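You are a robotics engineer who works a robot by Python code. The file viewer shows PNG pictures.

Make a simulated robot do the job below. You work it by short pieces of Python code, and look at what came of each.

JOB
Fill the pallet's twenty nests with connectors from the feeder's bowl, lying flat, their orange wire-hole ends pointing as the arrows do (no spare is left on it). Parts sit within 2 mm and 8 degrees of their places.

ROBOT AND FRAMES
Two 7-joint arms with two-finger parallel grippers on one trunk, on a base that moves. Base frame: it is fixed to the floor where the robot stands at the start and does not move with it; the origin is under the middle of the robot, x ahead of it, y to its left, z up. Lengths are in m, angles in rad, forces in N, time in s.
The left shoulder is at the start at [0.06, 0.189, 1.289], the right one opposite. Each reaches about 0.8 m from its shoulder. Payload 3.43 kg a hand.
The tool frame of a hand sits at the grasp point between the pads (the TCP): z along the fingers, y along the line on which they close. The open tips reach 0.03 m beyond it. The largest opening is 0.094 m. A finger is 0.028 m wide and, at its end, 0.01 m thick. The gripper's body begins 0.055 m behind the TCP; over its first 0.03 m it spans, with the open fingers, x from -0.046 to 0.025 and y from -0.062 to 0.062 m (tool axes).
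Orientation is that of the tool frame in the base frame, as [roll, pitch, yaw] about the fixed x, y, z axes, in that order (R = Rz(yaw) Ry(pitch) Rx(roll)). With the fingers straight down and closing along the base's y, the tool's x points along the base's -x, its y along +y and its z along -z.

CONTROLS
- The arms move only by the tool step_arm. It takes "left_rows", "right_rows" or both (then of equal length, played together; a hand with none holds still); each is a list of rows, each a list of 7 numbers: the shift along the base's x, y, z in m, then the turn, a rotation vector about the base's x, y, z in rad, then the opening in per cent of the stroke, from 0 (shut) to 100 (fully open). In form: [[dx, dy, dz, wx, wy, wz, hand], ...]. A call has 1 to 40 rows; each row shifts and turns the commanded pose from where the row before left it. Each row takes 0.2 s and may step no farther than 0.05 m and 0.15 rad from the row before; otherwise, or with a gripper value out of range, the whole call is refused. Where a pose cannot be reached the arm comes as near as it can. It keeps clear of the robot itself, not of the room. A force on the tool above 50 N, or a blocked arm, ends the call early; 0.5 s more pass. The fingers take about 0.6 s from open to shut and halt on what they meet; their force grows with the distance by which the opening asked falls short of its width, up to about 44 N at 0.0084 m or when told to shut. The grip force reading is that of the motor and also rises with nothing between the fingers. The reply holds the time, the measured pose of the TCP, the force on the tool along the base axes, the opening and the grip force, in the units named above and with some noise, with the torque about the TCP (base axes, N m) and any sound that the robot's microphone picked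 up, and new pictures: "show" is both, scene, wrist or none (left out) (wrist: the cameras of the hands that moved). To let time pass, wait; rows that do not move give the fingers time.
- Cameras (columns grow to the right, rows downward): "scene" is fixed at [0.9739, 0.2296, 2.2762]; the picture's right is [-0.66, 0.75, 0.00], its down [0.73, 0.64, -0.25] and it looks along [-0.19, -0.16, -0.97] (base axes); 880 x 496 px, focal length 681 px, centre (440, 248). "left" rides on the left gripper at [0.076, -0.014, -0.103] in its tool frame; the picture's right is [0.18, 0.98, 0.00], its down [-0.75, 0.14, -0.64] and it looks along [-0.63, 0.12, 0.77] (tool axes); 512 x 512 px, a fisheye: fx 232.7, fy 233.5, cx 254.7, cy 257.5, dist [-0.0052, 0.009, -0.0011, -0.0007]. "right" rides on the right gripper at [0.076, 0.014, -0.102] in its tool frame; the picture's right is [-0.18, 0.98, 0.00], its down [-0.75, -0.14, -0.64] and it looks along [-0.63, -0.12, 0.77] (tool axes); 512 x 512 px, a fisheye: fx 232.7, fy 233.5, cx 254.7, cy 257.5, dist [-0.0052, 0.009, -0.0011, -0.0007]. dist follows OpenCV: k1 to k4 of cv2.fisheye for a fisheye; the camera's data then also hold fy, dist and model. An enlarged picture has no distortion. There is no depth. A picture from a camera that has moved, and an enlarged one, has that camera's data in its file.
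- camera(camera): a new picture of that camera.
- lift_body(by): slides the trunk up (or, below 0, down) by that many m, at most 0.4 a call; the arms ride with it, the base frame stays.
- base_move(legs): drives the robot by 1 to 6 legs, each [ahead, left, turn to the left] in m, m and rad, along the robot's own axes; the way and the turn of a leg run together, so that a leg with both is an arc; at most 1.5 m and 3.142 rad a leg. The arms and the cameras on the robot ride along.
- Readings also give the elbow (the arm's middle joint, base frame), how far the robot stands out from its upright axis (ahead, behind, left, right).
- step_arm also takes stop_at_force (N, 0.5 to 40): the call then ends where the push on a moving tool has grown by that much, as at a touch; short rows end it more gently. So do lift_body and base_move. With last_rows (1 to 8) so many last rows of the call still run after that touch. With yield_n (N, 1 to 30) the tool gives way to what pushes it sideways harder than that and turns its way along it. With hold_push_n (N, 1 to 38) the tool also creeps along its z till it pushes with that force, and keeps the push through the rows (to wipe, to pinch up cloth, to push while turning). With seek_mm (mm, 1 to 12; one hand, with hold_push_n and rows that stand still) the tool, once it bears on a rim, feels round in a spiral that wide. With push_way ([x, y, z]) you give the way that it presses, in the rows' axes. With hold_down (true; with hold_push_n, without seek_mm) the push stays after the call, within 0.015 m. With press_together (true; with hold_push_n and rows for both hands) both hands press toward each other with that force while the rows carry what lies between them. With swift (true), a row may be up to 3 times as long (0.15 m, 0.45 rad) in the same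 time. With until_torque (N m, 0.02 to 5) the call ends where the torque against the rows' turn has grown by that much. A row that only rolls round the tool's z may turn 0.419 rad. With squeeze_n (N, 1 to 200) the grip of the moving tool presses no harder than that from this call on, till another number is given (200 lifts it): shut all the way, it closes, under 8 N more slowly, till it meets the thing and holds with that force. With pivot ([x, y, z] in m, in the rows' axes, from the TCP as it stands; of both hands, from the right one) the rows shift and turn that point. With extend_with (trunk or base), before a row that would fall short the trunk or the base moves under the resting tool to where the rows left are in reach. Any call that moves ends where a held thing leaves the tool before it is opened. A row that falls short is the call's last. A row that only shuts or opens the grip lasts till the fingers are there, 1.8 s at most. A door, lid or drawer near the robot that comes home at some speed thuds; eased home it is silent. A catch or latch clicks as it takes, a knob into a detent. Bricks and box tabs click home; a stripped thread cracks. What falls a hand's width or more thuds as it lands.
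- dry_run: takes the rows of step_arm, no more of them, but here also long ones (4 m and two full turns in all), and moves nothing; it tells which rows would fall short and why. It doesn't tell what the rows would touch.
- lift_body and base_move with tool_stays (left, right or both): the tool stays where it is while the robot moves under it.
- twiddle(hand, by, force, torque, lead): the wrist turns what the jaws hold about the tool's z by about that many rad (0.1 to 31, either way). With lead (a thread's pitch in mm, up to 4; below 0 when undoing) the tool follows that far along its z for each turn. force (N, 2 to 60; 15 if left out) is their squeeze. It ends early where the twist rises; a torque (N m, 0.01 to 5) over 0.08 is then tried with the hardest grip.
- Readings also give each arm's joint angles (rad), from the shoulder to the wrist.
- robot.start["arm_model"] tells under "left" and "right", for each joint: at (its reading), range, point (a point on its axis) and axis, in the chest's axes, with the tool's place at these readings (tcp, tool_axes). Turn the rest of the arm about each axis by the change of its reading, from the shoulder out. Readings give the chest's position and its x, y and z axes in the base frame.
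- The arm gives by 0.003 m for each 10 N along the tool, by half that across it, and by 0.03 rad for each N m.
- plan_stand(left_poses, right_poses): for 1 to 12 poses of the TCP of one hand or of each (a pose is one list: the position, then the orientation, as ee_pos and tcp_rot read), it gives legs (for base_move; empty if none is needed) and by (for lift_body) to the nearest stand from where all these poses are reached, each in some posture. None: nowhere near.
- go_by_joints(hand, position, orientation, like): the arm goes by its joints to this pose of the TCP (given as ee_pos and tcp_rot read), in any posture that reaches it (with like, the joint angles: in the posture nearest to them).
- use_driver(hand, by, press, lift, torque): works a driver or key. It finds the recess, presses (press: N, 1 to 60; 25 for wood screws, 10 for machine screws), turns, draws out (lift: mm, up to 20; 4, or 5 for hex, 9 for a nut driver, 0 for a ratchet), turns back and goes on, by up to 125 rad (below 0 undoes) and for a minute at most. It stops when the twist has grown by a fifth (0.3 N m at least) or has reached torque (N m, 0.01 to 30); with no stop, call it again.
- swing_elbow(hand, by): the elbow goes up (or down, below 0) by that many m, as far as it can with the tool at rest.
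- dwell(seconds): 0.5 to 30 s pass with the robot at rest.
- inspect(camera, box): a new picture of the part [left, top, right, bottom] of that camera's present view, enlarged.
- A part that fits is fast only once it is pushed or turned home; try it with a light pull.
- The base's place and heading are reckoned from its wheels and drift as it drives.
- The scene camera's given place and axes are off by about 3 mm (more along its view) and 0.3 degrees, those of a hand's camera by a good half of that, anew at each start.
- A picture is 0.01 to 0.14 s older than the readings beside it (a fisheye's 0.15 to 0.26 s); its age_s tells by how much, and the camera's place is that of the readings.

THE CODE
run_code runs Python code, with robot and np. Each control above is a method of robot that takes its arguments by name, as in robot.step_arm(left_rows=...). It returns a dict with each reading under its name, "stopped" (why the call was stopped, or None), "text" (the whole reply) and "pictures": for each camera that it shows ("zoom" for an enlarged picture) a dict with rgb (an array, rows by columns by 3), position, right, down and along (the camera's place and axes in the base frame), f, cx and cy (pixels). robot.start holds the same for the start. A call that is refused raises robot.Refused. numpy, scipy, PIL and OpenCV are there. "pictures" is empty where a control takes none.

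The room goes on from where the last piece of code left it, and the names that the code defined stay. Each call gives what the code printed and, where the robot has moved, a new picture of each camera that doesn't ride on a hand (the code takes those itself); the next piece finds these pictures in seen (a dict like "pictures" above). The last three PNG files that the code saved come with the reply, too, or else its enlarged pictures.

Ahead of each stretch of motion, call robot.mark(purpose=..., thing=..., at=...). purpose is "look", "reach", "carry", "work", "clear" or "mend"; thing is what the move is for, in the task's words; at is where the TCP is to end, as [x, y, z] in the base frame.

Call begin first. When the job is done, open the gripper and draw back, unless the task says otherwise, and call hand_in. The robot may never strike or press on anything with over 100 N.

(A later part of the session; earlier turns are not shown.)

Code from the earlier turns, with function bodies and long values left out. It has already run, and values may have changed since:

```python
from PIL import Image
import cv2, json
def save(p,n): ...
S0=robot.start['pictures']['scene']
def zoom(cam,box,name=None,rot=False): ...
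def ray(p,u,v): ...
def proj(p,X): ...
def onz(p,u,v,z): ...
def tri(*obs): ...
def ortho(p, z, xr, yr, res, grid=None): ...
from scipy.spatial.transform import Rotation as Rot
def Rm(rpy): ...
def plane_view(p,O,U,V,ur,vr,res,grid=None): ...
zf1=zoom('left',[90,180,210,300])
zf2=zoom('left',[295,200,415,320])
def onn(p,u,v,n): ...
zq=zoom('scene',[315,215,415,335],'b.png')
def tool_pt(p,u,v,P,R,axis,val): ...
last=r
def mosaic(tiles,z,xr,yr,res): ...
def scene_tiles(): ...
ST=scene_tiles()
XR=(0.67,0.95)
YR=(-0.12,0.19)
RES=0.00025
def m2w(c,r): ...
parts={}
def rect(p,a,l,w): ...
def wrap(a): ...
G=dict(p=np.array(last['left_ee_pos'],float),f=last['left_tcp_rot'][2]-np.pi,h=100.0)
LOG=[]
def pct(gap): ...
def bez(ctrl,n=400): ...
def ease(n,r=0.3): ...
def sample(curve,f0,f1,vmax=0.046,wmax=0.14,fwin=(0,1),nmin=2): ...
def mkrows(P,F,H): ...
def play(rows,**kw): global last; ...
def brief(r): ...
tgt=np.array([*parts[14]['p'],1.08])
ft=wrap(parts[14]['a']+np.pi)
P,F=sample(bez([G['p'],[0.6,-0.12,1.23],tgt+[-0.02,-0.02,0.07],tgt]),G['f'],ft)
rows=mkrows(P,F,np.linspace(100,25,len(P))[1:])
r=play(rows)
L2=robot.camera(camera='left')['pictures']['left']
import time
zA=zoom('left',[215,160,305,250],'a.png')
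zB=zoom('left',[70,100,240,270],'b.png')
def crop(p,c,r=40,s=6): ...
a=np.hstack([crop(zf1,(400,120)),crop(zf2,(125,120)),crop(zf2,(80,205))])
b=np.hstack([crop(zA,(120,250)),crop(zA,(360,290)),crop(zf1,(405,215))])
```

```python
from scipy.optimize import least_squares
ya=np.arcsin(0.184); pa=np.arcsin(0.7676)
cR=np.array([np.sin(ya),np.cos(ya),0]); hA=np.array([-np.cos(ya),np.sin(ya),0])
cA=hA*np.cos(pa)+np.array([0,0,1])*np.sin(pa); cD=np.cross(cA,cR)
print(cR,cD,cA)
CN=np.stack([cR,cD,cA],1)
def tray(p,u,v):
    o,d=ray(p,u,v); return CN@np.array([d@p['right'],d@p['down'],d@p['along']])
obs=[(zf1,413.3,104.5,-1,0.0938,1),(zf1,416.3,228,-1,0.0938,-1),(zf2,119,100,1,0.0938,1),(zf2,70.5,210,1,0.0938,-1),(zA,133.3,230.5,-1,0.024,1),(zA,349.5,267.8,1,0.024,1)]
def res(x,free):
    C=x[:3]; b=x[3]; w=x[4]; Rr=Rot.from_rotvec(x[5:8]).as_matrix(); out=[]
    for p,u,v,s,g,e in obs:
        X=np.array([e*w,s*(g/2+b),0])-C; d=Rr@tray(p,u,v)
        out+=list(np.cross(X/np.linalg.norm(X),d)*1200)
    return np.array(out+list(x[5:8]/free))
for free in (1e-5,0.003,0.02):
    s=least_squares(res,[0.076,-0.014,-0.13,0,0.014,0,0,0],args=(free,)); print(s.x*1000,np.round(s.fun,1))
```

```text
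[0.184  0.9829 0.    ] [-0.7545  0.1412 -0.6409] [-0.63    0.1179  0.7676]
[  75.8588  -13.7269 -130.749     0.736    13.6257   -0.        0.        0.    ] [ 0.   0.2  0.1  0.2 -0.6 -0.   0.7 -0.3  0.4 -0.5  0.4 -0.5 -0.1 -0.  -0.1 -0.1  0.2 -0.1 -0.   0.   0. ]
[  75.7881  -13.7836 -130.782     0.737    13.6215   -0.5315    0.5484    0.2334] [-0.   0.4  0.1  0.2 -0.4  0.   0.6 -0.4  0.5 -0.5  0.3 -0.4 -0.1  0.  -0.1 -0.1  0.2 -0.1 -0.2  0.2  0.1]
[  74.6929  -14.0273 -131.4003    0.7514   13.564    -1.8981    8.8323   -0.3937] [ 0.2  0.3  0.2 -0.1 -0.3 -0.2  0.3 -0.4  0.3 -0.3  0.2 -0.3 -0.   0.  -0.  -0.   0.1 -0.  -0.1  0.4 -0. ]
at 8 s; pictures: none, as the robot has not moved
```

```python
Ct=np.array([0.07586,-0.01373,-0.13075]); TIP=0.028
def Rtool(f):
    c,s=np.cos(f),np.sin(f); return np.array([[c,-s,0],[s,c,0],[0,0,1]])@np.diag([-1.,1,-1])
def posed(p,pos=None,f=None):
    pos=G['p'] if pos is None else pos; f=G['f'] if f is None else f
    R=Rtool(f); q=dict(p); q['given']=np.array(p['position'])
    q['position']=pos+np.array([0,0,-TIP])+R@Ct; A=R@CN
    q['right'],q['down'],q['along']=A[:,0],A[:,1],A[:,2]; q['tcp']=np.array(pos); q['yaw']=f
    return q
FISH={k:v for k,v in L2.items() if k!='rgb'}
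def look(X,half=43):
    fp=posed(FISH); u,v=proj(fp,X)
    b=[int(round(u-half)),int(round(v-half))]; b+= [b[0]+2*half,b[1]+2*half]
    return posed(robot.inspect(camera='left',box=b)['pictures']['zoom'])
def chroma(p):
    a=cv2.GaussianBlur(p['rgb'].astype(np.float32),(0,0),0.8); return (a[...,2]-a[...,0])/(a[...,2]+a[...,0]+8)
def boxpts(x,y,z0,a,L,W,H,r=0.0012):
    if not hasattr(boxpts,'d'):
        g=np.array([[i,j,k] for i in range(4) for j in range(4) for k in range(4) if i+j+k==3],float); g/=np.linalg.norm(g,axis=1)[:,None]; boxpts.d=g
    P=np.concatenate([(np.array([L/2-r,W/2-r,H/2-r])+r*boxpts.d)*[i,j,k] for i in(1,-1) for j in (1,-1) for k in (1,-1)])
    c,s=np.cos(a),np.sin(a)
    return np.stack([x+c*P[:,0]-s*P[:,1],y+s*P[:,0]+c*P[:,1],z0+H/2+P[:,2]],1)
def hull(uv):
    i=cv2.convexHull(uv.astype(np.float32),returnPoints=False)[:,0]; return uv[i]
def sdist(h,q):
    e=np.roll(h,-1,0)-h; n=np.stack([e[:,1],-e[:,0]],1); n/=np.linalg.norm(n,axis=1)[:,None]+1e-12
    if ((h.mean(0)-h[0])@n[0])>0: n=-n
    return ((q[:,None,:]-h[None])*n[None]).sum(-1).max(1)
def samp_hull(h,step=3):
    hh=np.vstack([h,h[:1]]); s=np.concatenate([[0],np.cumsum(np.linalg.norm(np.diff(hh,axis=0),axis=1))])
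    t=np.arange(0,s[-1],step); P=np.stack([np.interp(t,s,hh[:,0]),np.interp(t,s,hh[:,1])],1)
    T=np.roll(P,-1,0)-np.roll(P,1,0); N=np.stack([T[:,1],-T[:,0]],1); N/=np.linalg.norm(N,axis=1)[:,None]
    if ((P.mean(0)-P[0])@N[0])>0: N=-N
    return P,N
def interp(im,uv): return cv2.remap(im,uv[...,0].astype(np.float32),uv[...,1].astype(np.float32),cv2.INTER_LINEAR,borderMode=cv2.BORDER_CONSTANT,borderValue=-1)
zA2=posed(zA); L2p=posed(L2); print(zA2['position'],zA2['given'])
ch=chroma(zA2)
Image.fromarray(np.hstack([zA2['rgb'],np.repeat((np.clip(ch,0,0.7)/0.7*255).astype(np.uint8)[...,None],3,2)])).resize((1536,768)).save('a.png')
print(np.round(ch[150,200:235:1],2)); print(np.round(ch[80:105,260],2)); print(np.round(ch[198:222,245],2))
im=ortho(L2p,0.972,XR,YR,RES*1.4)
for k,q in parts.items():
    R_=rect(q['p'],q['a'],0.018,0.012 if q['flat'] else 0.009)
    px=np.stack([(YR[1]-R_[:,1])/RES/1.4,(XR[1]-R_[:,0])/RES/1.4],-1).astype(np.int32); cv2.polylines(im,[px],True,(0,255,0),1)
Image.fromarray(im).save('b.png')
```

```text
[0.6523 0.007  1.1827] [0.6529 0.0099 1.1812]
[ 0.42  0.41  0.41  0.41  0.41  0.41  0.41  0.41  0.41  0.41  0.41  0.41  0.4   0.4   0.38  0.33  0.22  0.1   0.04  0.02  0.01  0.02  0.01  0.01  0.   -0.02
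 -0.08 -0.14 -0.19 -0.21 -0.21 -0.21 -0.21 -0.2  -0.18]
[ 0.44  0.43  0.43  0.44  0.44  0.44  0.44  0.44  0.45  0.45  0.44  0.44  0.44  0.43  0.43  0.42  0.4   0.29  0.14  0.04 -0.01 -0.04 -0.06 -0.07 -0.08]
[-0.05 -0.05 -0.04 -0.01  0.04  0.08  0.11  0.11  0.11  0.11  0.13  0.19  0.28  0.35  0.38  0.4   0.4   0.41  0.41  0.41  0.41  0.42  0.42  0.42]
at 8 s; pictures: a.png, b.png
```

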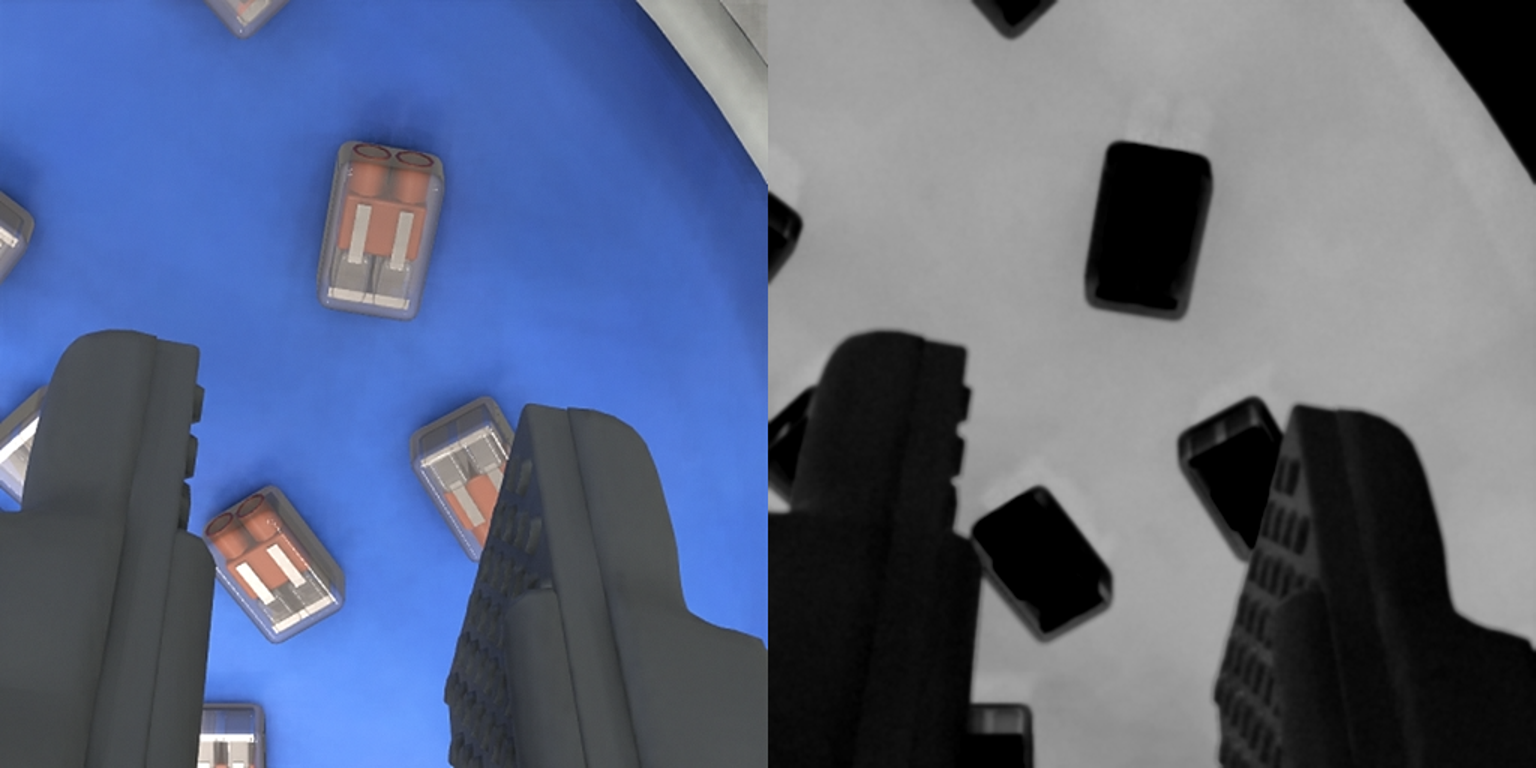

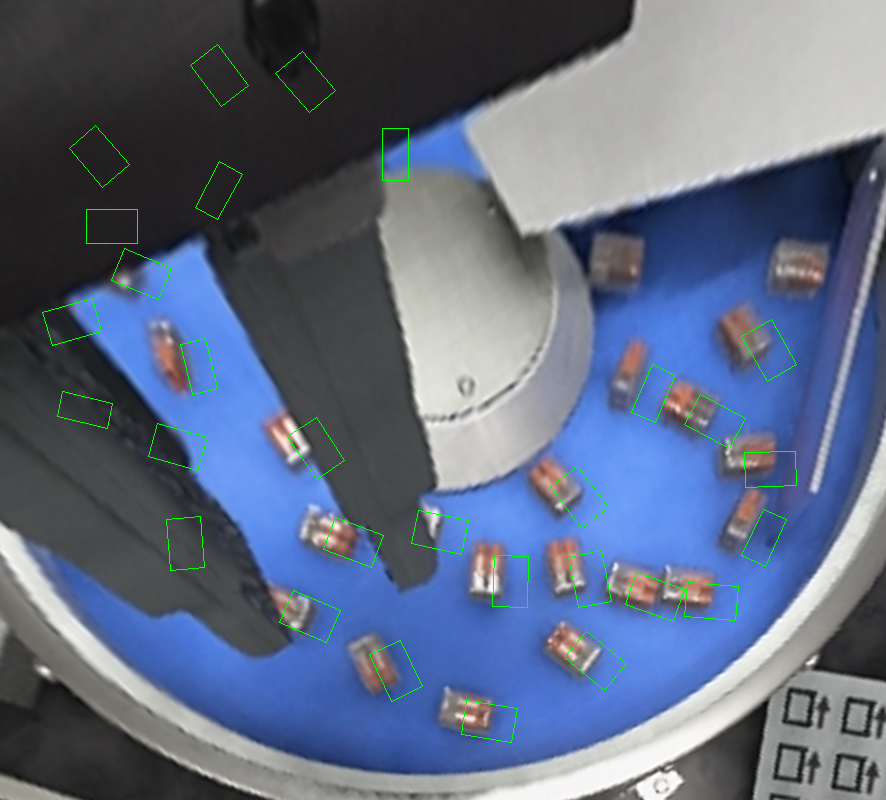

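```python
DIM=[0.0175,0.0115,0.008]
def sil(p,x,y,z0,a,dim): return hull(proj(p,boxpts(x,y,z0,a,*dim)))
def edges(p,ch,h,thr,rng=10):
    P,N=samp_hull(h); t=np.arange(-rng,rng+0.01,0.5)
    v=interp(ch,P[:,None]+t[None,:,None]*N[:,None]); out=[]
    for i in range(len(P)):
        c=np.where((v[i,:-1]<thr)&(v[i,1:]>=thr)&(v[i,:-1]>-0.9))[0]
        if len(c)==0: continue
        j=c[np.argmin(np.abs(t[c]))]; tt=t[j]+0.5*(thr-v[i,j])/(v[i,j+1]-v[i,j]); out.append(P[i]+tt*N[i])
    return np.array(out).reshape(-1,2),len(P)
def fitpart(p,x,y,a,z0,dim=None,srch=0.003,thr=None):
    dim=DIM if dim is None else dim; ch=chroma(p)
    h=sil(p,x,y,z0,a,dim); c=h.mean(0); sc=np.linalg.norm(proj(p,[x+0.001,y,z0])-proj(p,[x,y,z0]))
    P,N=samp_hull(h)
    if thr is None:
        v=interp(ch,P+N*sc*4); thr=0.62*np.percentile(v,75)
    if srch>0:
        m=(ch>thr).astype(np.float32); best=None; w=srch*1000*sc
        for du in np.arange(-w,w+.1,sc*0.4):
            for dv in np.arange(-w,w+.1,sc*0.4):
                s=np.clip(interp(m,P+[du,dv]+N*sc*0.6),0,1).mean()-np.abs(interp(m,P+[du,dv]-N*sc*0.6)).mean()
                if best is None or s>best[0]: best=(s,du,dv)
        c0=proj(p,[x,y,z0+dim[2]/2]); x,y,_=onz(p,c0[0]+best[1],c0[1]+best[2],z0+dim[2]/2)
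    q=np.array([x,y,a])
    for rng in (1.5,0.9,0.6):
        E,n=edges(p,ch,sil(p,q[0],q[1],z0,q[2],dim),thr,rng*sc)
        if len(E)<8: return dict(p=q[:2],a=q[2],rms=9,cov=0,E=E)
        s=least_squares(lambda q:sdist(sil(p,q[0],q[1],z0,q[2],dim),E),q,x_scale=[.001,.001,.1],diff_step=None,loss='soft_l1',f_scale=0.7); q=s.x
    return dict(p=q[:2],a=q[2],rms=float(np.sqrt(np.mean(s.fun**2))/sc),cov=len(E)/n,E=E)
vis=[14,5,4,13,7,12,8,9,6]
zv={};fv={};fs={};zsv={}
for k in vis:
    q=parts[k]; X=[q['p'][0]+0.003,q['p'][1]+0.009,0.972]
    zv[k]=look(X); fv[k]=fitpart(zv[k],X[0],X[1],q['a'],0.968)
for k in parts:
    q=parts[k]; u,v=proj(S0,[*q['p'],0.972])
    t=max(ST,key=lambda t:min(*proj(t,[*q['p'],0.972]),*(np.array([880,496])-proj(t,[*q['p'],0.972]))))
    zsv[k]=t; fs[k]=fitpart(t,*q['p'],q['a'],0.968,dim=DIM if q['flat'] else [DIM[0],DIM[2],DIM[1]],srch=0)
for k in vis: print(k,fv[k]['p'],round(np.degrees(fv[k]['a']),1),round(fv[k]['rms'],2),round(fv[k]['cov'],2),'| scene',fs[k]['p'],round(np.degrees(fs[k]['a']),1),round(fs[k]['rms'],2),round(fs[k]['cov'],2),'d',fv[k]['p']-fs[k]['p'])
def joint(x):
    out=[]
    for i,k in enumerate(vis): out.append(sdist(sil(zv[k],x[3+3*i],x[4+3*i],0.968,x[5+3*i],x[:3]),fv[k]['E']))
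    return np.concatenate(out)
x0=np.array(DIM+sum([[*fv[k]['p'],fv[k]['a']] for k in vis],[]))
s=least_squares(joint,x0,x_scale=[.001]*3+[.001,.001,.1]*len(vis),loss='soft_l1',f_scale=0.7); print(s.x[:3]*1000,np.std(s.fun))
def simil(A,B):
    a=A[:,0]+1j*A[:,1]; b=B[:,0]+1j*B[:,1]; m=((a-a.mean()).conj()@(b-b.mean()))/np.sum(np.abs(a-a.mean())**2); t=b.mean()-m*a.mean(); return m,t,np.abs(m*a+t-b)
m,t,e=simil(np.array([fs[k]['p'] for k in vis]),np.array([s.x[3+3*i:5+3*i] for i in range(len(vis))])); print(abs(m),np.degrees(np.angle(m)),e*1000)
```

```text
14 [0.7181 0.0602] -159.4 0.32 0.69 | scene [0.7155 0.0515] -157.9 0.37 0.78 d [0.0026 0.0087]
5 [0.7004 0.0275] -102.9 0.29 0.72 | scene [0.698  0.0193] -99.0 0.37 0.71 d [0.0024 0.0082]
4 [ 0.7222 -0.0098] 51.6 0.32 0.64 | scene [ 0.7188 -0.018 ] 52.3 0.31 0.78 d [0.0034 0.0083]
13 [0.7498 0.0199] -4.5 0.23 0.68 | scene [0.7467 0.0116] -5.9 0.35 0.73 d [0.0031 0.0082]
7 [ 0.7513 -0.0076] 13.9 0.34 0.81 | scene [ 0.7474 -0.0161] 7.1 0.33 0.68 d [0.0038 0.0085]
12 [ 0.7801 -0.0039] 41.6 0.25 0.68 | scene [ 0.7764 -0.0128] 39.3 0.3 0.8 d [0.0038 0.0089]
8 [ 0.8067 -0.0502] 58.9 0.27 0.59 | scene [ 0.8025 -0.0598] 65.3 0.3 0.64 d [0.0042 0.0096]
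9 [ 0.8316 -0.0691] 31.9 0.22 0.57 | scene [ 0.8272 -0.0792] 23.9 0.27 0.57 d [0.0044 0.01  ]
6 [ 0.7898 -0.0707] -87.1 0.26 0.58 | scene [ 0.7858 -0.0797] -79.7 0.31 0.54 d [0.004  0.0091]
[17.8777 12.2946  8.4941] 0.39774961006228327
1.0025426919182134 0.8060572448185882 [0.1702 0.1334 0.3349 0.1768 0.0954 0.3432 0.1566 0.0227 0.1714]
at 8 s; pictures: 053_zoom.png, 054_zoom.png, 055_zoom.png
```

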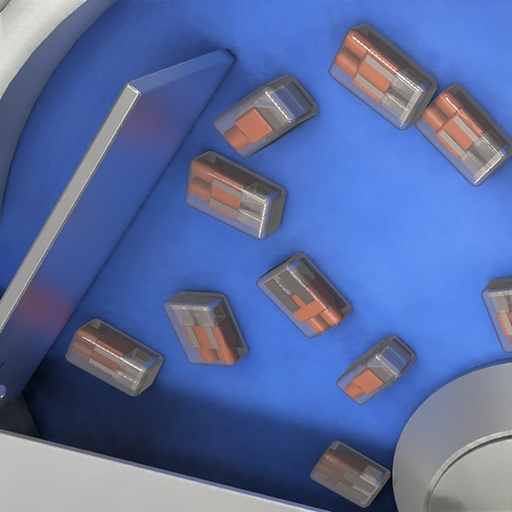

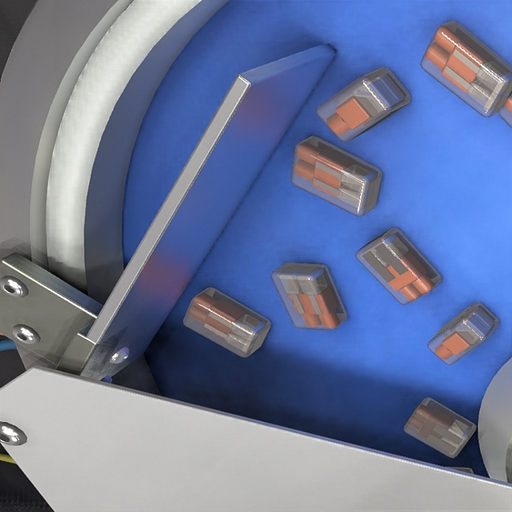

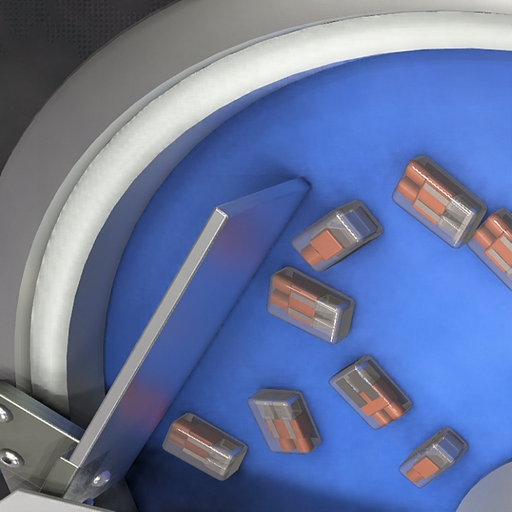

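```python
DIM=[0.0179,0.0123,0.0085]; ZF=0.968
for k in vis: fv[k]=fitpart(zv[k],*fv[k]['p'],fv[k]['a'],ZF,srch=0)
for k,q in parts.items(): fs[k]=fitpart(zsv[k],*q['p'],q['a'],ZF,dim=DIM if q['flat'] else [DIM[0],DIM[2],DIM[1]],srch=0)
for k in vis: print(k,fv[k]['p'],round(np.degrees(fv[k]['a']),1),round(fv[k]['rms'],2),round(fv[k]['cov'],2),'| scene',fs[k]['p'],round(np.degrees(fs[k]['a']),1),round(fs[k]['rms'],2),round(fs[k]['cov'],2))
SM,STr,e=simil(np.array([fs[k]['p'] for k in vis]),np.array([fv[k]['p'] for k in vis])); print(abs(SM),np.degrees(np.angle(SM)),e*1000)
def s2c(p):
    z=SM*(p[0]+1j*p[1])+STr; return np.array([z.real,z.imag])
def scam(p):
    q=dict(p); an=np.angle(SM); Rz=Rot.from_euler('z',an).as_matrix()
    q['position']=np.array([*s2c(p['position']),ZF+(p['position'][2]-ZF)*abs(SM)])
    for k in('right','down','along'): q[k]=Rz@p[k]
    return q
for k in parts:
    print(k,round(np.degrees(wrap(fs[k]['a']-parts[k]['a'])),1),round(fs[k]['rms'],2),round(fs[k]['cov'],2),end=' | ')
PT={k:dict(p=s2c(fs[k]['p']),a=fs[k]['a']+np.angle(SM),flat=parts[k]['flat']) for k in parts}
zqc=scam(zq); zBp=posed(zB); print()
print('defl top end',tri((zqc,548,42),(zBp,197,246)))
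print('defl bottom end',tri((zqc,554,63),(zBp,244,232)))
print('cover screw',tri((zqc,289,195),(zBp,70,440)))
print('cover corner',tri((zqc,580,273),(zBp,351,470)))
print('cover corner2',tri((zqc,342,157),(zBp,79,404)))
print('hub screw',tri((zqc,654,263),(zBp,411,431)))
print('bracket screw',tri((zqc,346,126),(zBp,72,361)))
# rim circles
for nm,uv in [('floor edge',(335,158)),('led top',(335,139)),('rim top',(335,103))]:
    print(nm,[ (z,round(float(np.linalg.norm(onz(zBp,*uv,z)[:2]-s2c(m2w(643,470)))),4)) for z in (0.968,0.975,0.98,0.99,1.0)])
print('centre',s2c(m2w(643,470)))
```

```text
14 [0.718  0.0601] -154.3 0.11 1.0 | scene [0.7153 0.0517] -154.7 0.18 1.0
5 [0.7009 0.0274] -103.0 0.11 1.0 | scene [0.698  0.0193] -103.7 0.16 1.0
4 [ 0.7227 -0.0098] 51.6 0.09 1.0 | scene [ 0.7192 -0.0183] 51.1 0.17 1.0
13 [0.7499 0.0203] -4.9 0.11 1.0 | scene [0.7467 0.0117] -4.9 0.14 1.0
7 [ 0.7511 -0.0073] 11.5 0.1 1.0 | scene [ 0.7475 -0.016 ] 10.7 0.15 1.0
12 [ 0.7797 -0.0035] 41.8 0.12 1.0 | scene [ 0.7762 -0.0125] 41.4 0.14 1.0
8 [ 0.807  -0.0504] 62.0 0.14 1.0 | scene [ 0.8027 -0.0598] 61.3 0.18 1.0
9 [ 0.8319 -0.0695] 31.9 0.11 1.0 | scene [ 0.8273 -0.0791] 30.9 0.21 1.0
6 [ 0.7903 -0.0706] -86.6 0.09 1.0 | scene [ 0.7859 -0.0797] -87.5 0.23 1.0
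1.0020753188979399 0.7288556097392713 [0.1055 0.0722 0.0914 0.1167 0.0713 0.0865 0.0775 0.0746 0.0383]
28 3.1 0.19 0.97 | 29 1.9 0.21 1.0 | 27 0.9 0.23 1.0 | 25 1.9 0.31 0.72 | 23 -0.5 0.29 0.81 | 24 0.3 0.34 0.56 | 20 -2.8 0.19 1.0 | 19 2.8 0.24 1.0 | 18 2.0 0.21 0.86 | 16 -1.0 0.22 1.0 | 15 -2.1 0.14 1.0 | 17 -1.5 0.14 1.0 | 14 0.3 0.18 1.0 | 5 -4.5 0.16 1.0 | 13 -3.2 0.14 1.0 | 7 -0.9 0.15 1.0 | 12 4.5 0.14 1.0 | 4 0.9 0.17 1.0 | 3 1.3 0.15 0.84 | 2 -3.6 0.17 0.84 | 6 0.8 0.23 1.0 | 8 -0.0 0.18 1.0 | 9 1.0 0.21 1.0 | 1 -3.7 0.24 1.0 | 11 1.6 0.21 1.0 | 21 -4.1 0.26 0.79 | 22 -1.9 0.3 0.95 | 26 -1.4 0.26 0.96 | 30 -0.6 0.24 0.89 | 
defl top end (array([ 0.7606, -0.0804,  1.0007]), [0.0001, 0.0001])
defl bottom end (array([ 0.761 , -0.0793,  0.9684]), [0.0003, 0.0003])
cover screw (array([ 0.8963, -0.1171,  1.0073]), [0.0002, 0.0002])
cover corner (array([0.8326, 0.0082, 1.006 ]), [0.0004, 0.0004])
cover corner2 (array([ 0.8666, -0.1122,  1.0078]), [0.0007, 0.0007])
hub screw (array([0.8038, 0.0266, 0.9867]), [0.0001, 0.0001])
bracket screw (array([ 0.8537, -0.1238,  0.9961]), [0.0, 0.0])
floor edge [(0.968, 0.1568), (0.975, 0.1571), (0.98, 0.1574), (0.99, 0.158), (1.0, 0.1587)]
led top [(0.968, 0.1629), (0.975, 0.1631), (0.98, 0.1632), (0.99, 0.1635), (1.0, 0.164)]
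rim top [(0.968, 0.1738), (0.975, 0.1737), (0.98, 0.1736), (0.99, 0.1735), (1.0, 0.1735)]
centre [0.8356 0.0391]
at 8 s; pictures: none, as the robot has not moved
```

```python
def fing(u,v,x=0.0136):
    d=tray(zA,u,v); P=Ct+d*(x-Ct[0])/d[0]; return np.round([(abs(P[1])-0.012)*1000,P[2]*1000],1)
for q in [(104,225),(75,220),(50,226),(36,245),(27,280),(14,340),(0,343),(378,272),(405,275),(425,290),(440,325),(455,405),(480,420),(511,428),(143,370)]: print(q,fing(*q))
for q in [(585,462),(612,466),(650,585)]:
    d=tray(L2,q[0]/2,q[1]/2); P=Ct+d*(0.0136-Ct[0])/d[0]; print(q,np.round([(abs(P[1])-0.012)*1000,P[2]*1000],1))
HC=s2c(m2w(643,470))
print([np.linalg.norm(s2c(m2w(*q))-HC).round(4) for q in [(420,470),(643,695),(643,246),(866,485),(17,470),(643,1097),(1180,800),(110,150)]])
DEF=np.array([[0.761,-0.0793],s2c(onz(zq,388,168,0.968)[:2])]); print(DEF)
COV=np.array([onz(zqc,u,v,1.007)[:2] for u,v in [(342,157),(580,273),(562,348),(290,358),(248,316),(280,180)]]); print(COV)
```

```text
(104, 225) [4.1 0.2]
(75, 220) [7.4 0.1]
(50, 226) [10.  -2.4]
(36, 245) [10.9 -7.5]
(27, 280) [ 10.9 -15.6]
(14, 340) [ 10.7 -27.8]
(0, 343) [ 11.9 -28.7]
(378, 272) [4.2 0.3]
(405, 275) [7.6 0.8]
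(425, 290) [ 9.6 -2.2]
(440, 325) [ 10.3 -10.2]
(455, 405) [  9.6 -26.6]
(480, 420) [ 11.9 -28.7]
(511, 428) [ 15.  -29.3]
(143, 370) [ -1.9 -29.4]
(585, 462) [  6.3 -28.6]
(612, 466) [ 14.  -28.2]
(650, 585) [ 14.8 -70.5]
[np.float64(0.0559), np.float64(0.0564), np.float64(0.0561), np.float64(0.056), np.float64(0.1568), np.float64(0.1571), np.float64(0.1579), np.float64(0.1557)]
[[ 0.761  -0.0793]
 [ 0.8525 -0.1025]]
[[ 0.8667 -0.1118]
 [ 0.8328  0.008 ]
 [ 0.8639  0.0257]
 [ 0.9506 -0.0634]
 [ 0.9496 -0.0914]
 [ 0.8939 -0.1255]]
at 8 s; pictures: none, as the robot has not moved
```

```python
def poly_pts(P,step=0.0007):
    out=[]
    for i in range(len(P)):
        a,b=P[i],P[(i+1)%len(P)]; n=max(2,int(np.linalg.norm(b-a)/step)); out.append(a+(b-a)*np.linspace(0,1,n,endpoint=False)[:,None])
    return np.vstack(out)
def part_pts(q):
    B=boxpts(q['p'][0],q['p'][1],0,q['a'],DIM[0],DIM[1] if q['flat'] else DIM[2],0.008)[:,:2]
    return poly_pts(hull(B*1000)/1000)
tt=np.linspace(0,2*np.pi,1500)
LOWFIX=np.vstack([HC+0.055*np.stack([np.cos(tt),np.sin(tt)],1),HC+0.157*np.stack([np.cos(tt),np.sin(tt)],1)])
HIGH=np.vstack([poly_pts(DEF),poly_pts(COV)])
def boxd(Q,c,hx,hy):
    d=np.abs(Q-c)-[hx,hy]; return (np.linalg.norm(np.maximum(d,0),axis=1)+np.minimum(d.max(1),0)).min() if len(Q) else 1
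def clearance(k,left,typ,s,c=0.002,w=0.0,da=0.0):
    q=PT[k]; f=q['a']+(np.pi/2 if typ=='end' else 0)+da; e=np.array([np.cos(f),np.sin(f)]); n=np.array([-e[1],e[0]]); M=np.stack([e,n],1)
    g=(DIM[0] if typ=='end' else DIM[1])/2+c
    low=np.vstack([LOWFIX]+[PP[j] for j in left if j!=k and np.linalg.norm(PT[j]['p']-q['p'])<0.06]); low=low[np.linalg.norm(low-q['p'],axis=1)<0.05]
    Ql=(low-q['p'])@M; Qh=(HIGH-q['p'])@M
    return min(min(boxd(Ql,[s,w+sg*(g+0.00525)],0.014,0.00525),boxd(Qh,[s,w+sg*(g+0.0075)],0.014,0.0075)) for sg in(1,-1))
PP={k:part_pts(q) for k,q in PT.items()}
def best(k,left,typ):
    o=[(min(clearance(k,left,typ,s),0.004)-0.1*abs(s),clearance(k,left,typ,s),s) for s in np.arange(-0.010,0.0101,0.001)]
    return max(o)
left=set(PT); order=[]
cands=[k for k in PT if PT[k]['flat'] and k not in(28,29)]
while cands:
    sc_={k:(best(k,left,'side'),best(k,left,'end')) for k in cands}
    k=max(cands,key=lambda k:max(sc_[k][0][0],sc_[k][1][0]-0.003))
    a,b=sc_[k]; print(k,'ang',round(np.degrees(wrap(PT[k]['a']))),'side clr %.1f off %.0f | end clr %.1f off %.0f'%(a[1]*1e3,a[2]*1e3,b[1]*1e3,b[2]*1e3))
    cands.remove(k); left.remove(k); order.append(k)
```

```text
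19 ang -172 side clr 11.2 off -0 | end clr 3.7 off -0
17 ang 66 side clr 4.7 off -0 | end clr 3.7 off -0
14 ang -154 side clr 5.7 off -0 | end clr 4.7 off -3
16 ang -111 side clr 3.1 off -0 | end clr 3.1 off -10
8 ang 62 side clr 2.9 off 1 | end clr -2.1 off -10
4 ang 52 side clr 2.9 off -8 | end clr 4.3 off 8
24 ang -73 side clr 2.0 off 1 | end clr -0.5 off -10
5 ang -103 side clr 2.8 off -10 | end clr 4.7 off 4
13 ang -4 side clr 2.2 off -10 | end clr 3.8 off -2
9 ang 32 side clr 1.3 off 1 | end clr -3.1 off 10
20 ang 72 side clr 1.0 off -0 | end clr 4.5 off -0
15 ang 77 side clr -5.2 off -0 | end clr 4.3 off 5
18 ang 36 side clr -2.0 off 3 | end clr 4.4 off 9
12 ang 42 side clr 0.0 off 1 | end clr -5.2 off -0
7 ang 11 side clr -2.5 off 10 | end clr 4.0 off 7
3 ang -107 side clr 4.1 off -9 | end clr -5.1 off -0
2 ang -97 side clr 4.8 off -10 | end clr 2.7 off -2
23 ang 68 side clr 0.4 off -9 | end clr -1.2 off 10
25 ang -87 side clr -3.1 off 10 | end clr 4.1 off -0
27 ang 42 side clr 4.3 off -10 | end clr -5.2 off -0
6 ang -87 side clr -4.4 off -0 | end clr -5.0 off -10
at 8 s; pictures: none, as the robot has not moved
```

```python
def look2(X,half=20):
    return look(X,half)
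n1=look([0.712,-0.19,0.776],22); print(n1['f'],n1['cx'],n1['cy'])
n2=look([0.645,-0.18,0.776],22); print(n2['f'],n2['cx'],n2['cy'])
Image.fromarray(np.hstack([n1['rgb'],n2['rgb']])).resize((1536,768),Image.LANCZOS).save('a.png')
n3=zoom('scene',[350,165,400,195]); print(n3['f']); Image.fromarray(n3['rgb']).save('b.png')
```

```text
860.9 910.6 1292.6
296.0 634.7 634.7
10902.0
at 8 s; pictures: a.png, b.png
```

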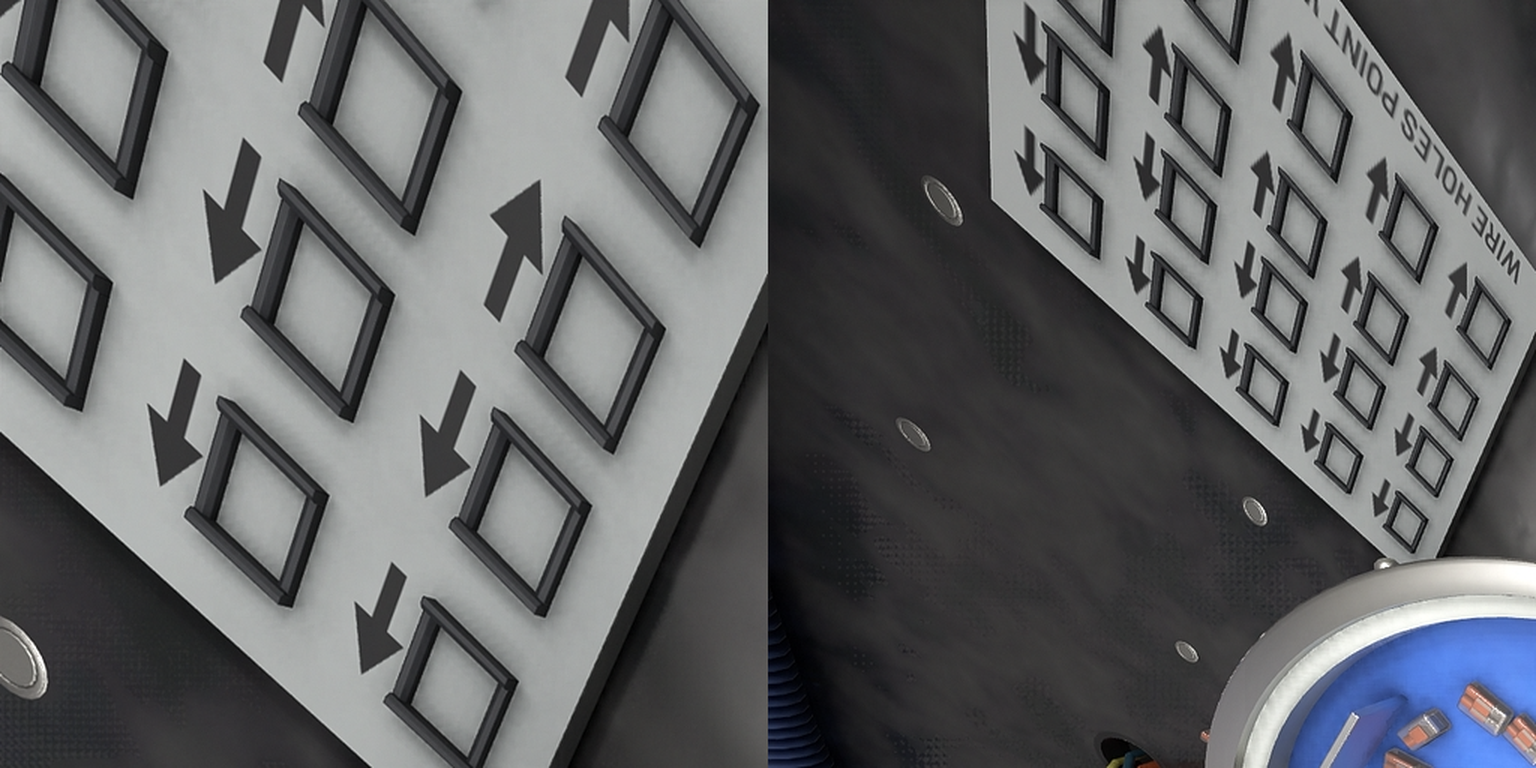

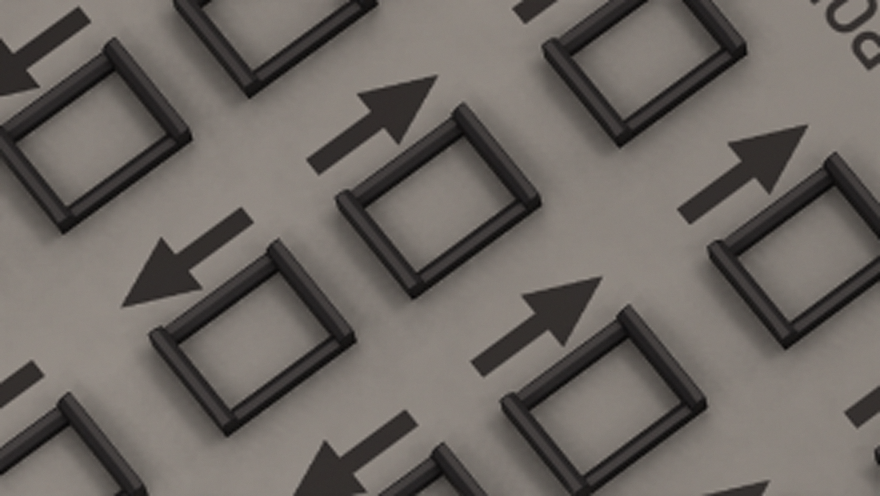

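```python
def goto(p,f=None,hand=None,via=(),fwin=(0,1),vmax=0.046,nmin=2,**kw):
    f=G['f'] if f is None else f
    P,F=sample(bez([G['p'],*via,p]),G['f'],f,fwin=fwin,vmax=vmax,nmin=nmin)
    H=G['h'] if hand is None else hand
    return play(mkrows(P,F,H),**kw)
q=fv[14]; tgt=np.array([*q['p'],ZF+TIP+0.025])
r=goto(tgt,wrap(q['a']+np.pi),pct(0.020),vmax=0.025); brief(r)
z14=look([*q['p'],ZF+0.004]); print(z14['position'],z14['given'])
for z0 in (0.966,0.968,0.970):
    a=fitpart(z14,*q['p'],q['a'],z0); b=fitpart(zv[14],*q['p'],q['a'],z0); print(z0,a['p'],np.degrees(a['a']).round(1),round(a['rms'],3),round(a['cov'],2),'|',b['p'],round(b['rms'],3))
def draw(p,hs,pts=None,s=2):
    im=cv2.resize(p['rgb'],None,fx=s,fy=s,interpolation=cv2.INTER_CUBIC)
    for h,c in hs: cv2.polylines(im,[np.round(((h+0.5)*s-0.5)*16).astype(np.int32)],True,c,1,cv2.LINE_AA,4)
    return im
a=fitpart(z14,*q['p'],q['a'],ZF)
Image.fromarray(draw(z14,[(sil(z14,*a['p'],ZF,a['a'],DIM),(0,255,0))])).save('a.png')
```

```text
t 9.3 cmd [0.718  0.0601 1.021 ] 25.71 ee [0.7178, 0.0615, 1.0203] [3.141, -0.004, -2.7] F [0.3, -0.9, 0.2] gap 0.0199 grip 0.0 chest z 1.2888
[0.6556 0.0148 1.1237] [0.6563 0.0178 1.1236]
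0.966 [0.7179 0.0601] -153.8 0.083 1.0 | [0.7186 0.0606] 0.167
0.968 [0.7172 0.0595] -153.4 0.189 1.0 | [0.718  0.0601] 0.112
0.97 [0.7165 0.059 ] -152.7 0.29 0.93 | [0.7174 0.0595] 0.105
at 9 s; pictures: scene, a.png
```

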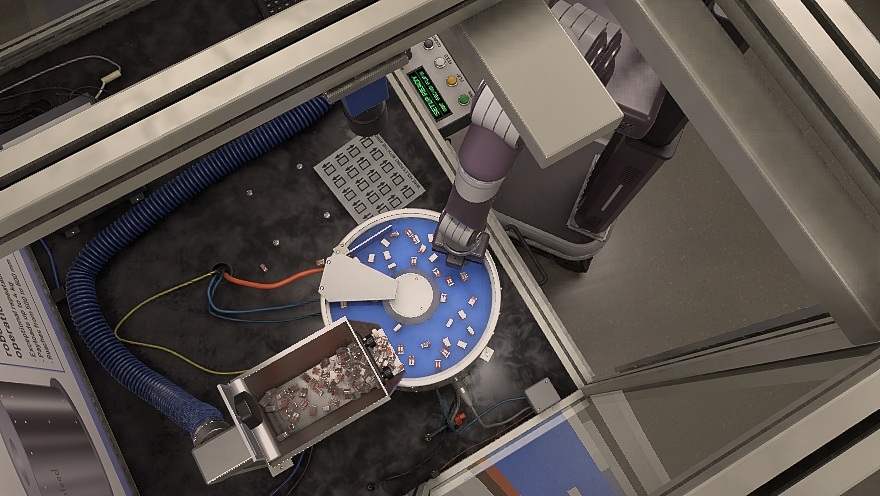

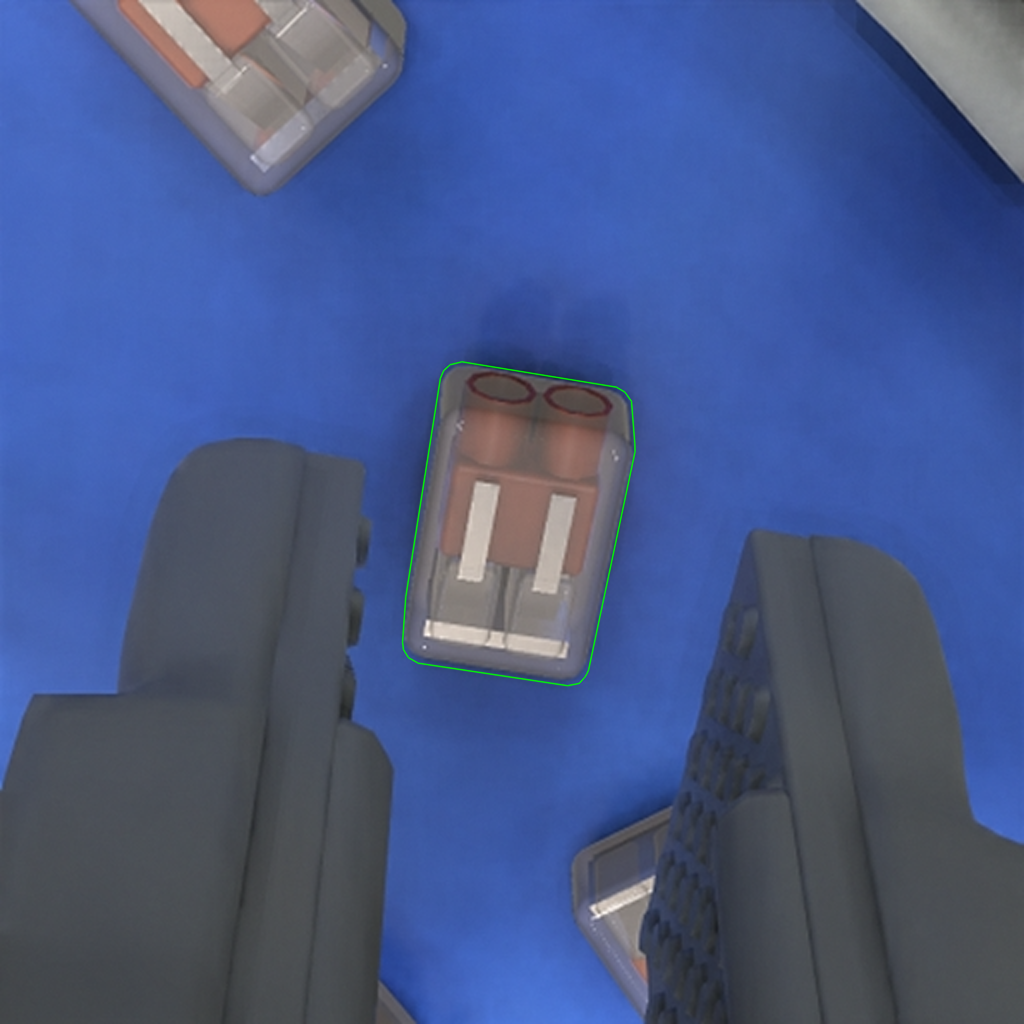

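```python
ks=[14,5,4,13,7]
zn={k:look([*fv[k]['p'],ZF+0.004]) for k in ks}
fn={k:fitpart(zn[k],*fv[k]['p'],fv[k]['a'],ZF) for k in ks}
for k in ks: print(k,fn[k]['p']-fv[k]['p'],np.degrees(fn[k]['a']-fv[k]['a']).round(2),round(fn[k]['rms'],2),fn[k]['cov'])
m,t,e=simil(np.array([fv[k]['p'] for k in ks]),np.array([fn[k]['p'] for k in ks])); print(abs(m),np.degrees(np.angle(m)),e*1000)
m,t,e=simil(np.array([PT[k]['p'] for k in ks]),np.array([fn[k]['p'] for k in ks])); print(abs(m),np.degrees(np.angle(m)),e*1000)
def joint2(x):
    return np.concatenate([sdist(sil(zn[k],x[3+3*i],x[4+3*i],ZF,x[5+3*i],x[:3]),fn[k]['E']) for i,k in enumerate(ks)])
x0=np.array(DIM+sum([[*fn[k]['p'],fn[k]['a']] for k in ks],[]))
s=least_squares(joint2,x0,x_scale=[.001]*3+[.001,.001,.1]*len(ks),loss='soft_l1',f_scale=0.7); print(s.x[:3]*1000,np.std(s.fun))
Image.fromarray(np.hstack([draw(zn[k],[(sil(zn[k],*fn[k]['p'],ZF,fn[k]['a'],DIM),(0,255,0))],s=1) for k in ks[1:4]])).save('a.png')
```

```text
14 [-0.0009 -0.0005] 0.88 0.19 1.0
5 [-0.0004  0.0002] 0.15 0.2 1.0
4 [-0.0008  0.0012] 0.6 0.29 1.0
13 [-0.0015  0.0005] 0.8 0.28 0.972027972027972
7 [-0.0014  0.0011] -1.18 0.32 0.9402985074626866
0.976977377003178 0.1538205223567951 [0.0255 0.0277 0.0894 0.0486 0.0395]
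0.9761942944914203 0.0909908490265505 [0.0462 0.1008 0.1319 0.0961 0.1373]
[17.476  12.0906  8.2544] 0.5114961380456958
at 9 s; pictures: a.png
```

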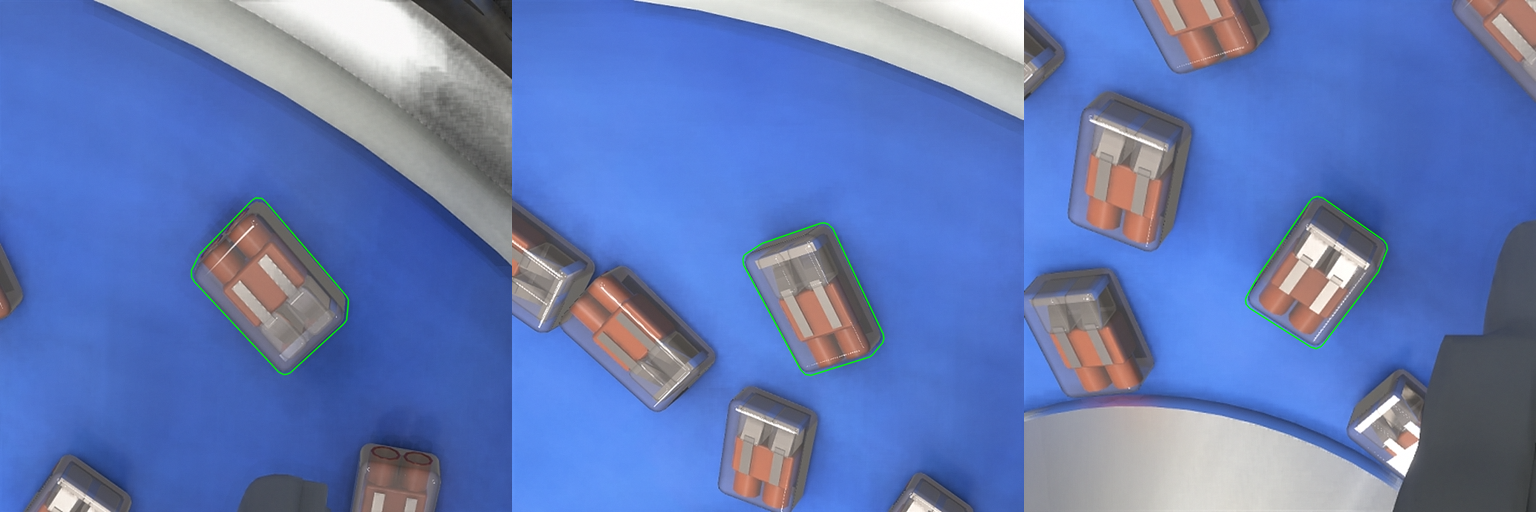

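```python
r0=last
r=robot.dwell(seconds=0.5); last=r; brief(r); print(r0['left_joint angles'],r['left_joint angles'],r0['left_elbow'],r['left_elbow'])
zn2={k:look([*fv[k]['p'],ZF+0.004]) for k in ks}; print(zn2[14]['given'])
fn2={k:fitpart(zn2[k],*fv[k]['p'],fv[k]['a'],ZF) for k in ks}
for k in ks: print(k,fn2[k]['p']-fn[k]['p'])
m,t,e=simil(np.array([PT[k]['p'] for k in ks]),np.array([fn2[k]['p'] for k in ks])); print(abs(m),np.degrees(np.angle(m)),e*1000)
AM=robot.start['arm_model']['left']
def fk(qs):
    pts=np.array(AM['point'],float); ax=np.array(AM['axis'],float); tcp=np.array(AM['tcp'],float); R=np.array(AM['tool_axes'],float).T
    for i in range(7):
        Ri=Rot.from_rotvec(ax[i]/np.linalg.norm(ax[i])*(qs[i]-AM['at'][i])).as_matrix(); o=pts[i].copy()
        pts[i+1:]=(pts[i+1:]-o)@Ri.T+o; ax[i+1:]=ax[i+1:]@Ri.T; tcp=Ri@(tcp-o)+o; R=Ri@R
    return tcp,R,pts[3]
Rb=Rot.from_euler('z',-1.259).as_matrix()
for qs,el in [([-0.068,0.145,0.014,2.061,0.0,0.923,0.068],[0.3995,-0.0608,1.5992]),([1.365,0.464,0.29,2.009,0.002,0.38,0.325],[0.5825,0.0418,1.5238]),(r0['left_joint angles'],r0['left_elbow']),(r['left_joint angles'],r['left_elbow'])]:
    t_,R_,e_=fk(qs); print(np.array(el)+Rb@(t_-e_),np.array(el)-Rb@e_,Rot.from_matrix(Rb@R_).as_euler('xyz'))
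```

```text
t 9.8 cmd [0.718  0.0601 1.021 ] 25.71 ee [0.7178, 0.062, 1.0203] [3.141, -0.004, -2.7] F [0.8, -0.6, 0.0] gap 0.0199 grip 0.0 chest z 1.2888
[1.388, 0.613, 0.351, 1.927, 0.003, 0.253, 0.309] [1.389, 0.613, 0.351, 1.927, 0.003, 0.253, 0.307] [0.6168, 0.0497, 1.4823] [0.6168, 0.0497, 1.4823]
[0.6563 0.0183 1.1237]
14 [ 0.0003 -0.0001]
5 [ 0.0002 -0.0004]
4 [ 0.0003 -0.0006]
13 [ 0.0004 -0.0004]
7 [ 0.0004 -0.0005]
0.9817591390173407 0.10082092991460101 [0.0427 0.067  0.0653 0.0958 0.1091]
[ 0.4565 -0.2902  1.2584] [0.1819 0.017  1.2903] [ 3.1415 -0.0006  1.8826]
[0.7137 0.0552 1.0802] [0.1809 0.0182 1.2893] [-3.1405 -0.0017 -2.7087]
[0.7162 0.062  1.0238] [0.1796 0.0167 1.2899] [-3.1408 -0.0026 -2.7007]
[0.7162 0.0621 1.0238] [0.1796 0.0165 1.2899] [-3.1408 -0.0026 -2.7017]
at 10 s; pictures: scene, 070_zoom.png, 071_zoom.png, 072_zoom.png
```

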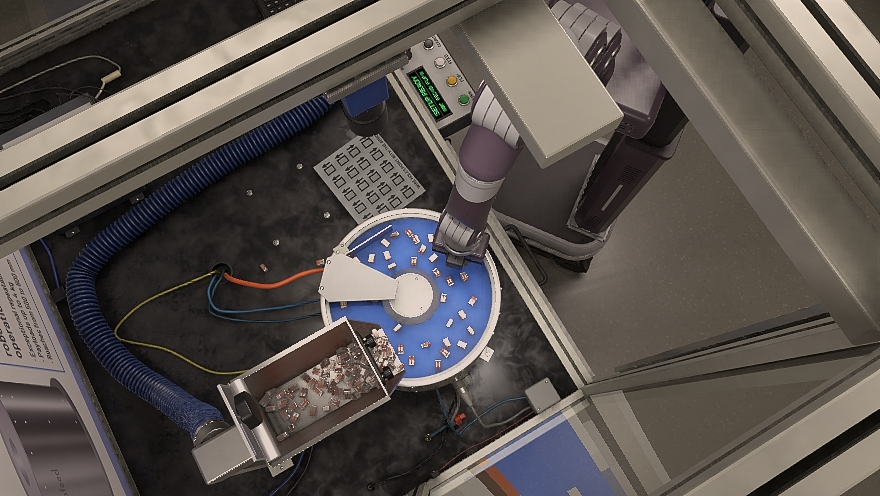

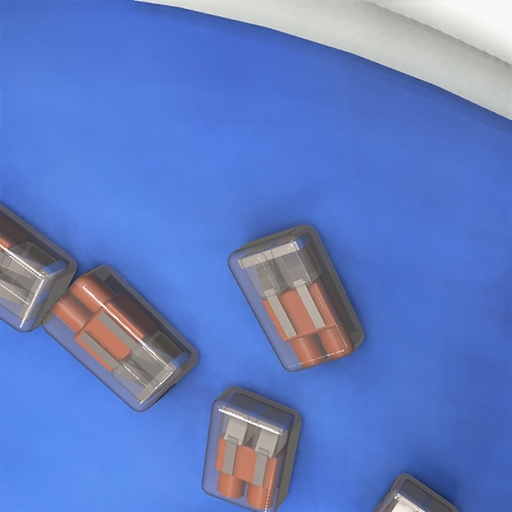

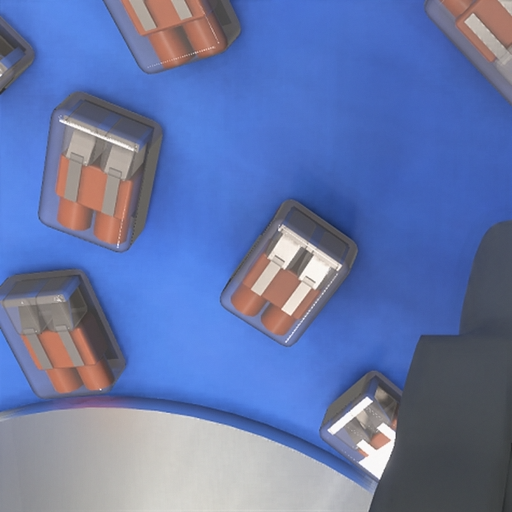

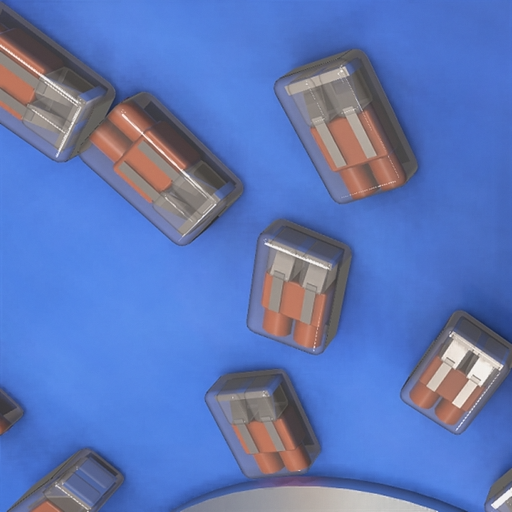

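```python
def posed(p,r=None):
    r=last if r is None else r
    R=Rm(r['left_tcp_rot']); pos=np.array(r['left_ee_pos'],float); q=dict(p); q['given']=np.array(p.get('given',p['position']))
    q['tip']=pos+R[:,2]*TIP; q['position']=q['tip']+R@Ct; A=R@CN
    q['right'],q['down'],q['along']=A[:,0],A[:,1],A[:,2]; q['R']=R; q['yaw']=wrap(r['left_tcp_rot'][2]+np.pi)
    return q
def tipnow():
    R=Rm(last['left_tcp_rot']); return np.array(last['left_ee_pos'])+R[:,2]*TIP, wrap(last['left_tcp_rot'][2]+np.pi)
ZF=0.9645; DIM=[0.0178,0.0123,0.0084]
zn3={k:posed(zn2[k]) for k in ks}
fn3={k:fitpart(zn3[k],*fv[k]['p'],fv[k]['a'],ZF) for k in ks}
for k in ks: print(k,fn3[k]['p'],np.degrees(fn3[k]['a']).round(1),round(fn3[k]['rms'],2),fn3[k]['cov'])
m,t,e=simil(np.array([PT[k]['p'] for k in ks]),np.array([fn3[k]['p'] for k in ks])); print(abs(m),np.degrees(np.angle(m)),e*1000)
tp,fy=tipnow(); q=fn3[14]
d=np.array([*q['p'],ZF+0.0035])-tp; df=wrap(q['a']+np.pi-fy); print(d,np.degrees(df))
def rel(d,df=0,hand=None,hold=1,vmax=0.02,nmin=2,via=(),**kw):
    P,F=sample(bez([np.zeros(3),*via,d]),0,df,vmax=vmax,nmin=nmin)
    H=G['h'] if hand is None else hand
    rows=mkrows(P,F,H); rows+=[[0.,0,0,0,0,0,rows[-1][6]]]*hold
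    return play(rows,**kw)
r=rel(d,df,hand=pct(0.017),vmax=0.012); brief(r); print(tipnow())
tp,fy=tipnow()
zg0=look([*q['p'],ZF+0.004]); a=fitpart(zg0,*q['p'],q['a'],ZF,srch=0.002); print(a['p'],a['rms'],a['cov'])
Image.fromarray(draw(zg0,[(sil(zg0,*a['p'],ZF,a['a'],DIM),(0,255,0))])).save('a.png')
```

```text
14 [0.7181 0.0621] -154.5 0.1 1.0
5 [0.7009 0.0295] -103.2 0.13 1.0
4 [ 0.7225 -0.0079] 51.4 0.09 1.0
13 [0.7497 0.0222] -5.2 0.09 1.0
7 [ 0.7508 -0.0055] 11.2 0.08 1.0
0.999088797912601 -0.3240738918162788 [0.0366 0.0186 0.0408 0.1109 0.0436]
[ 0.0004  0.0001 -0.0243] 0.18491238000933688
t 10.8 cmd [0.7184 0.0602 0.9967] 25.89 ee [0.718, 0.0629, 0.9983] [3.142, -0.004, -2.692] F [0.1, -0.4, -0.4] gap 0.0168 grip 0.0 chest z 1.2888
(array([0.7179, 0.0628, 0.9703]), 0.44959265358979295)
[0.718  0.0641] 0.2141177767345197 0.8850574712643678
at 11 s; pictures: scene, a.png
```

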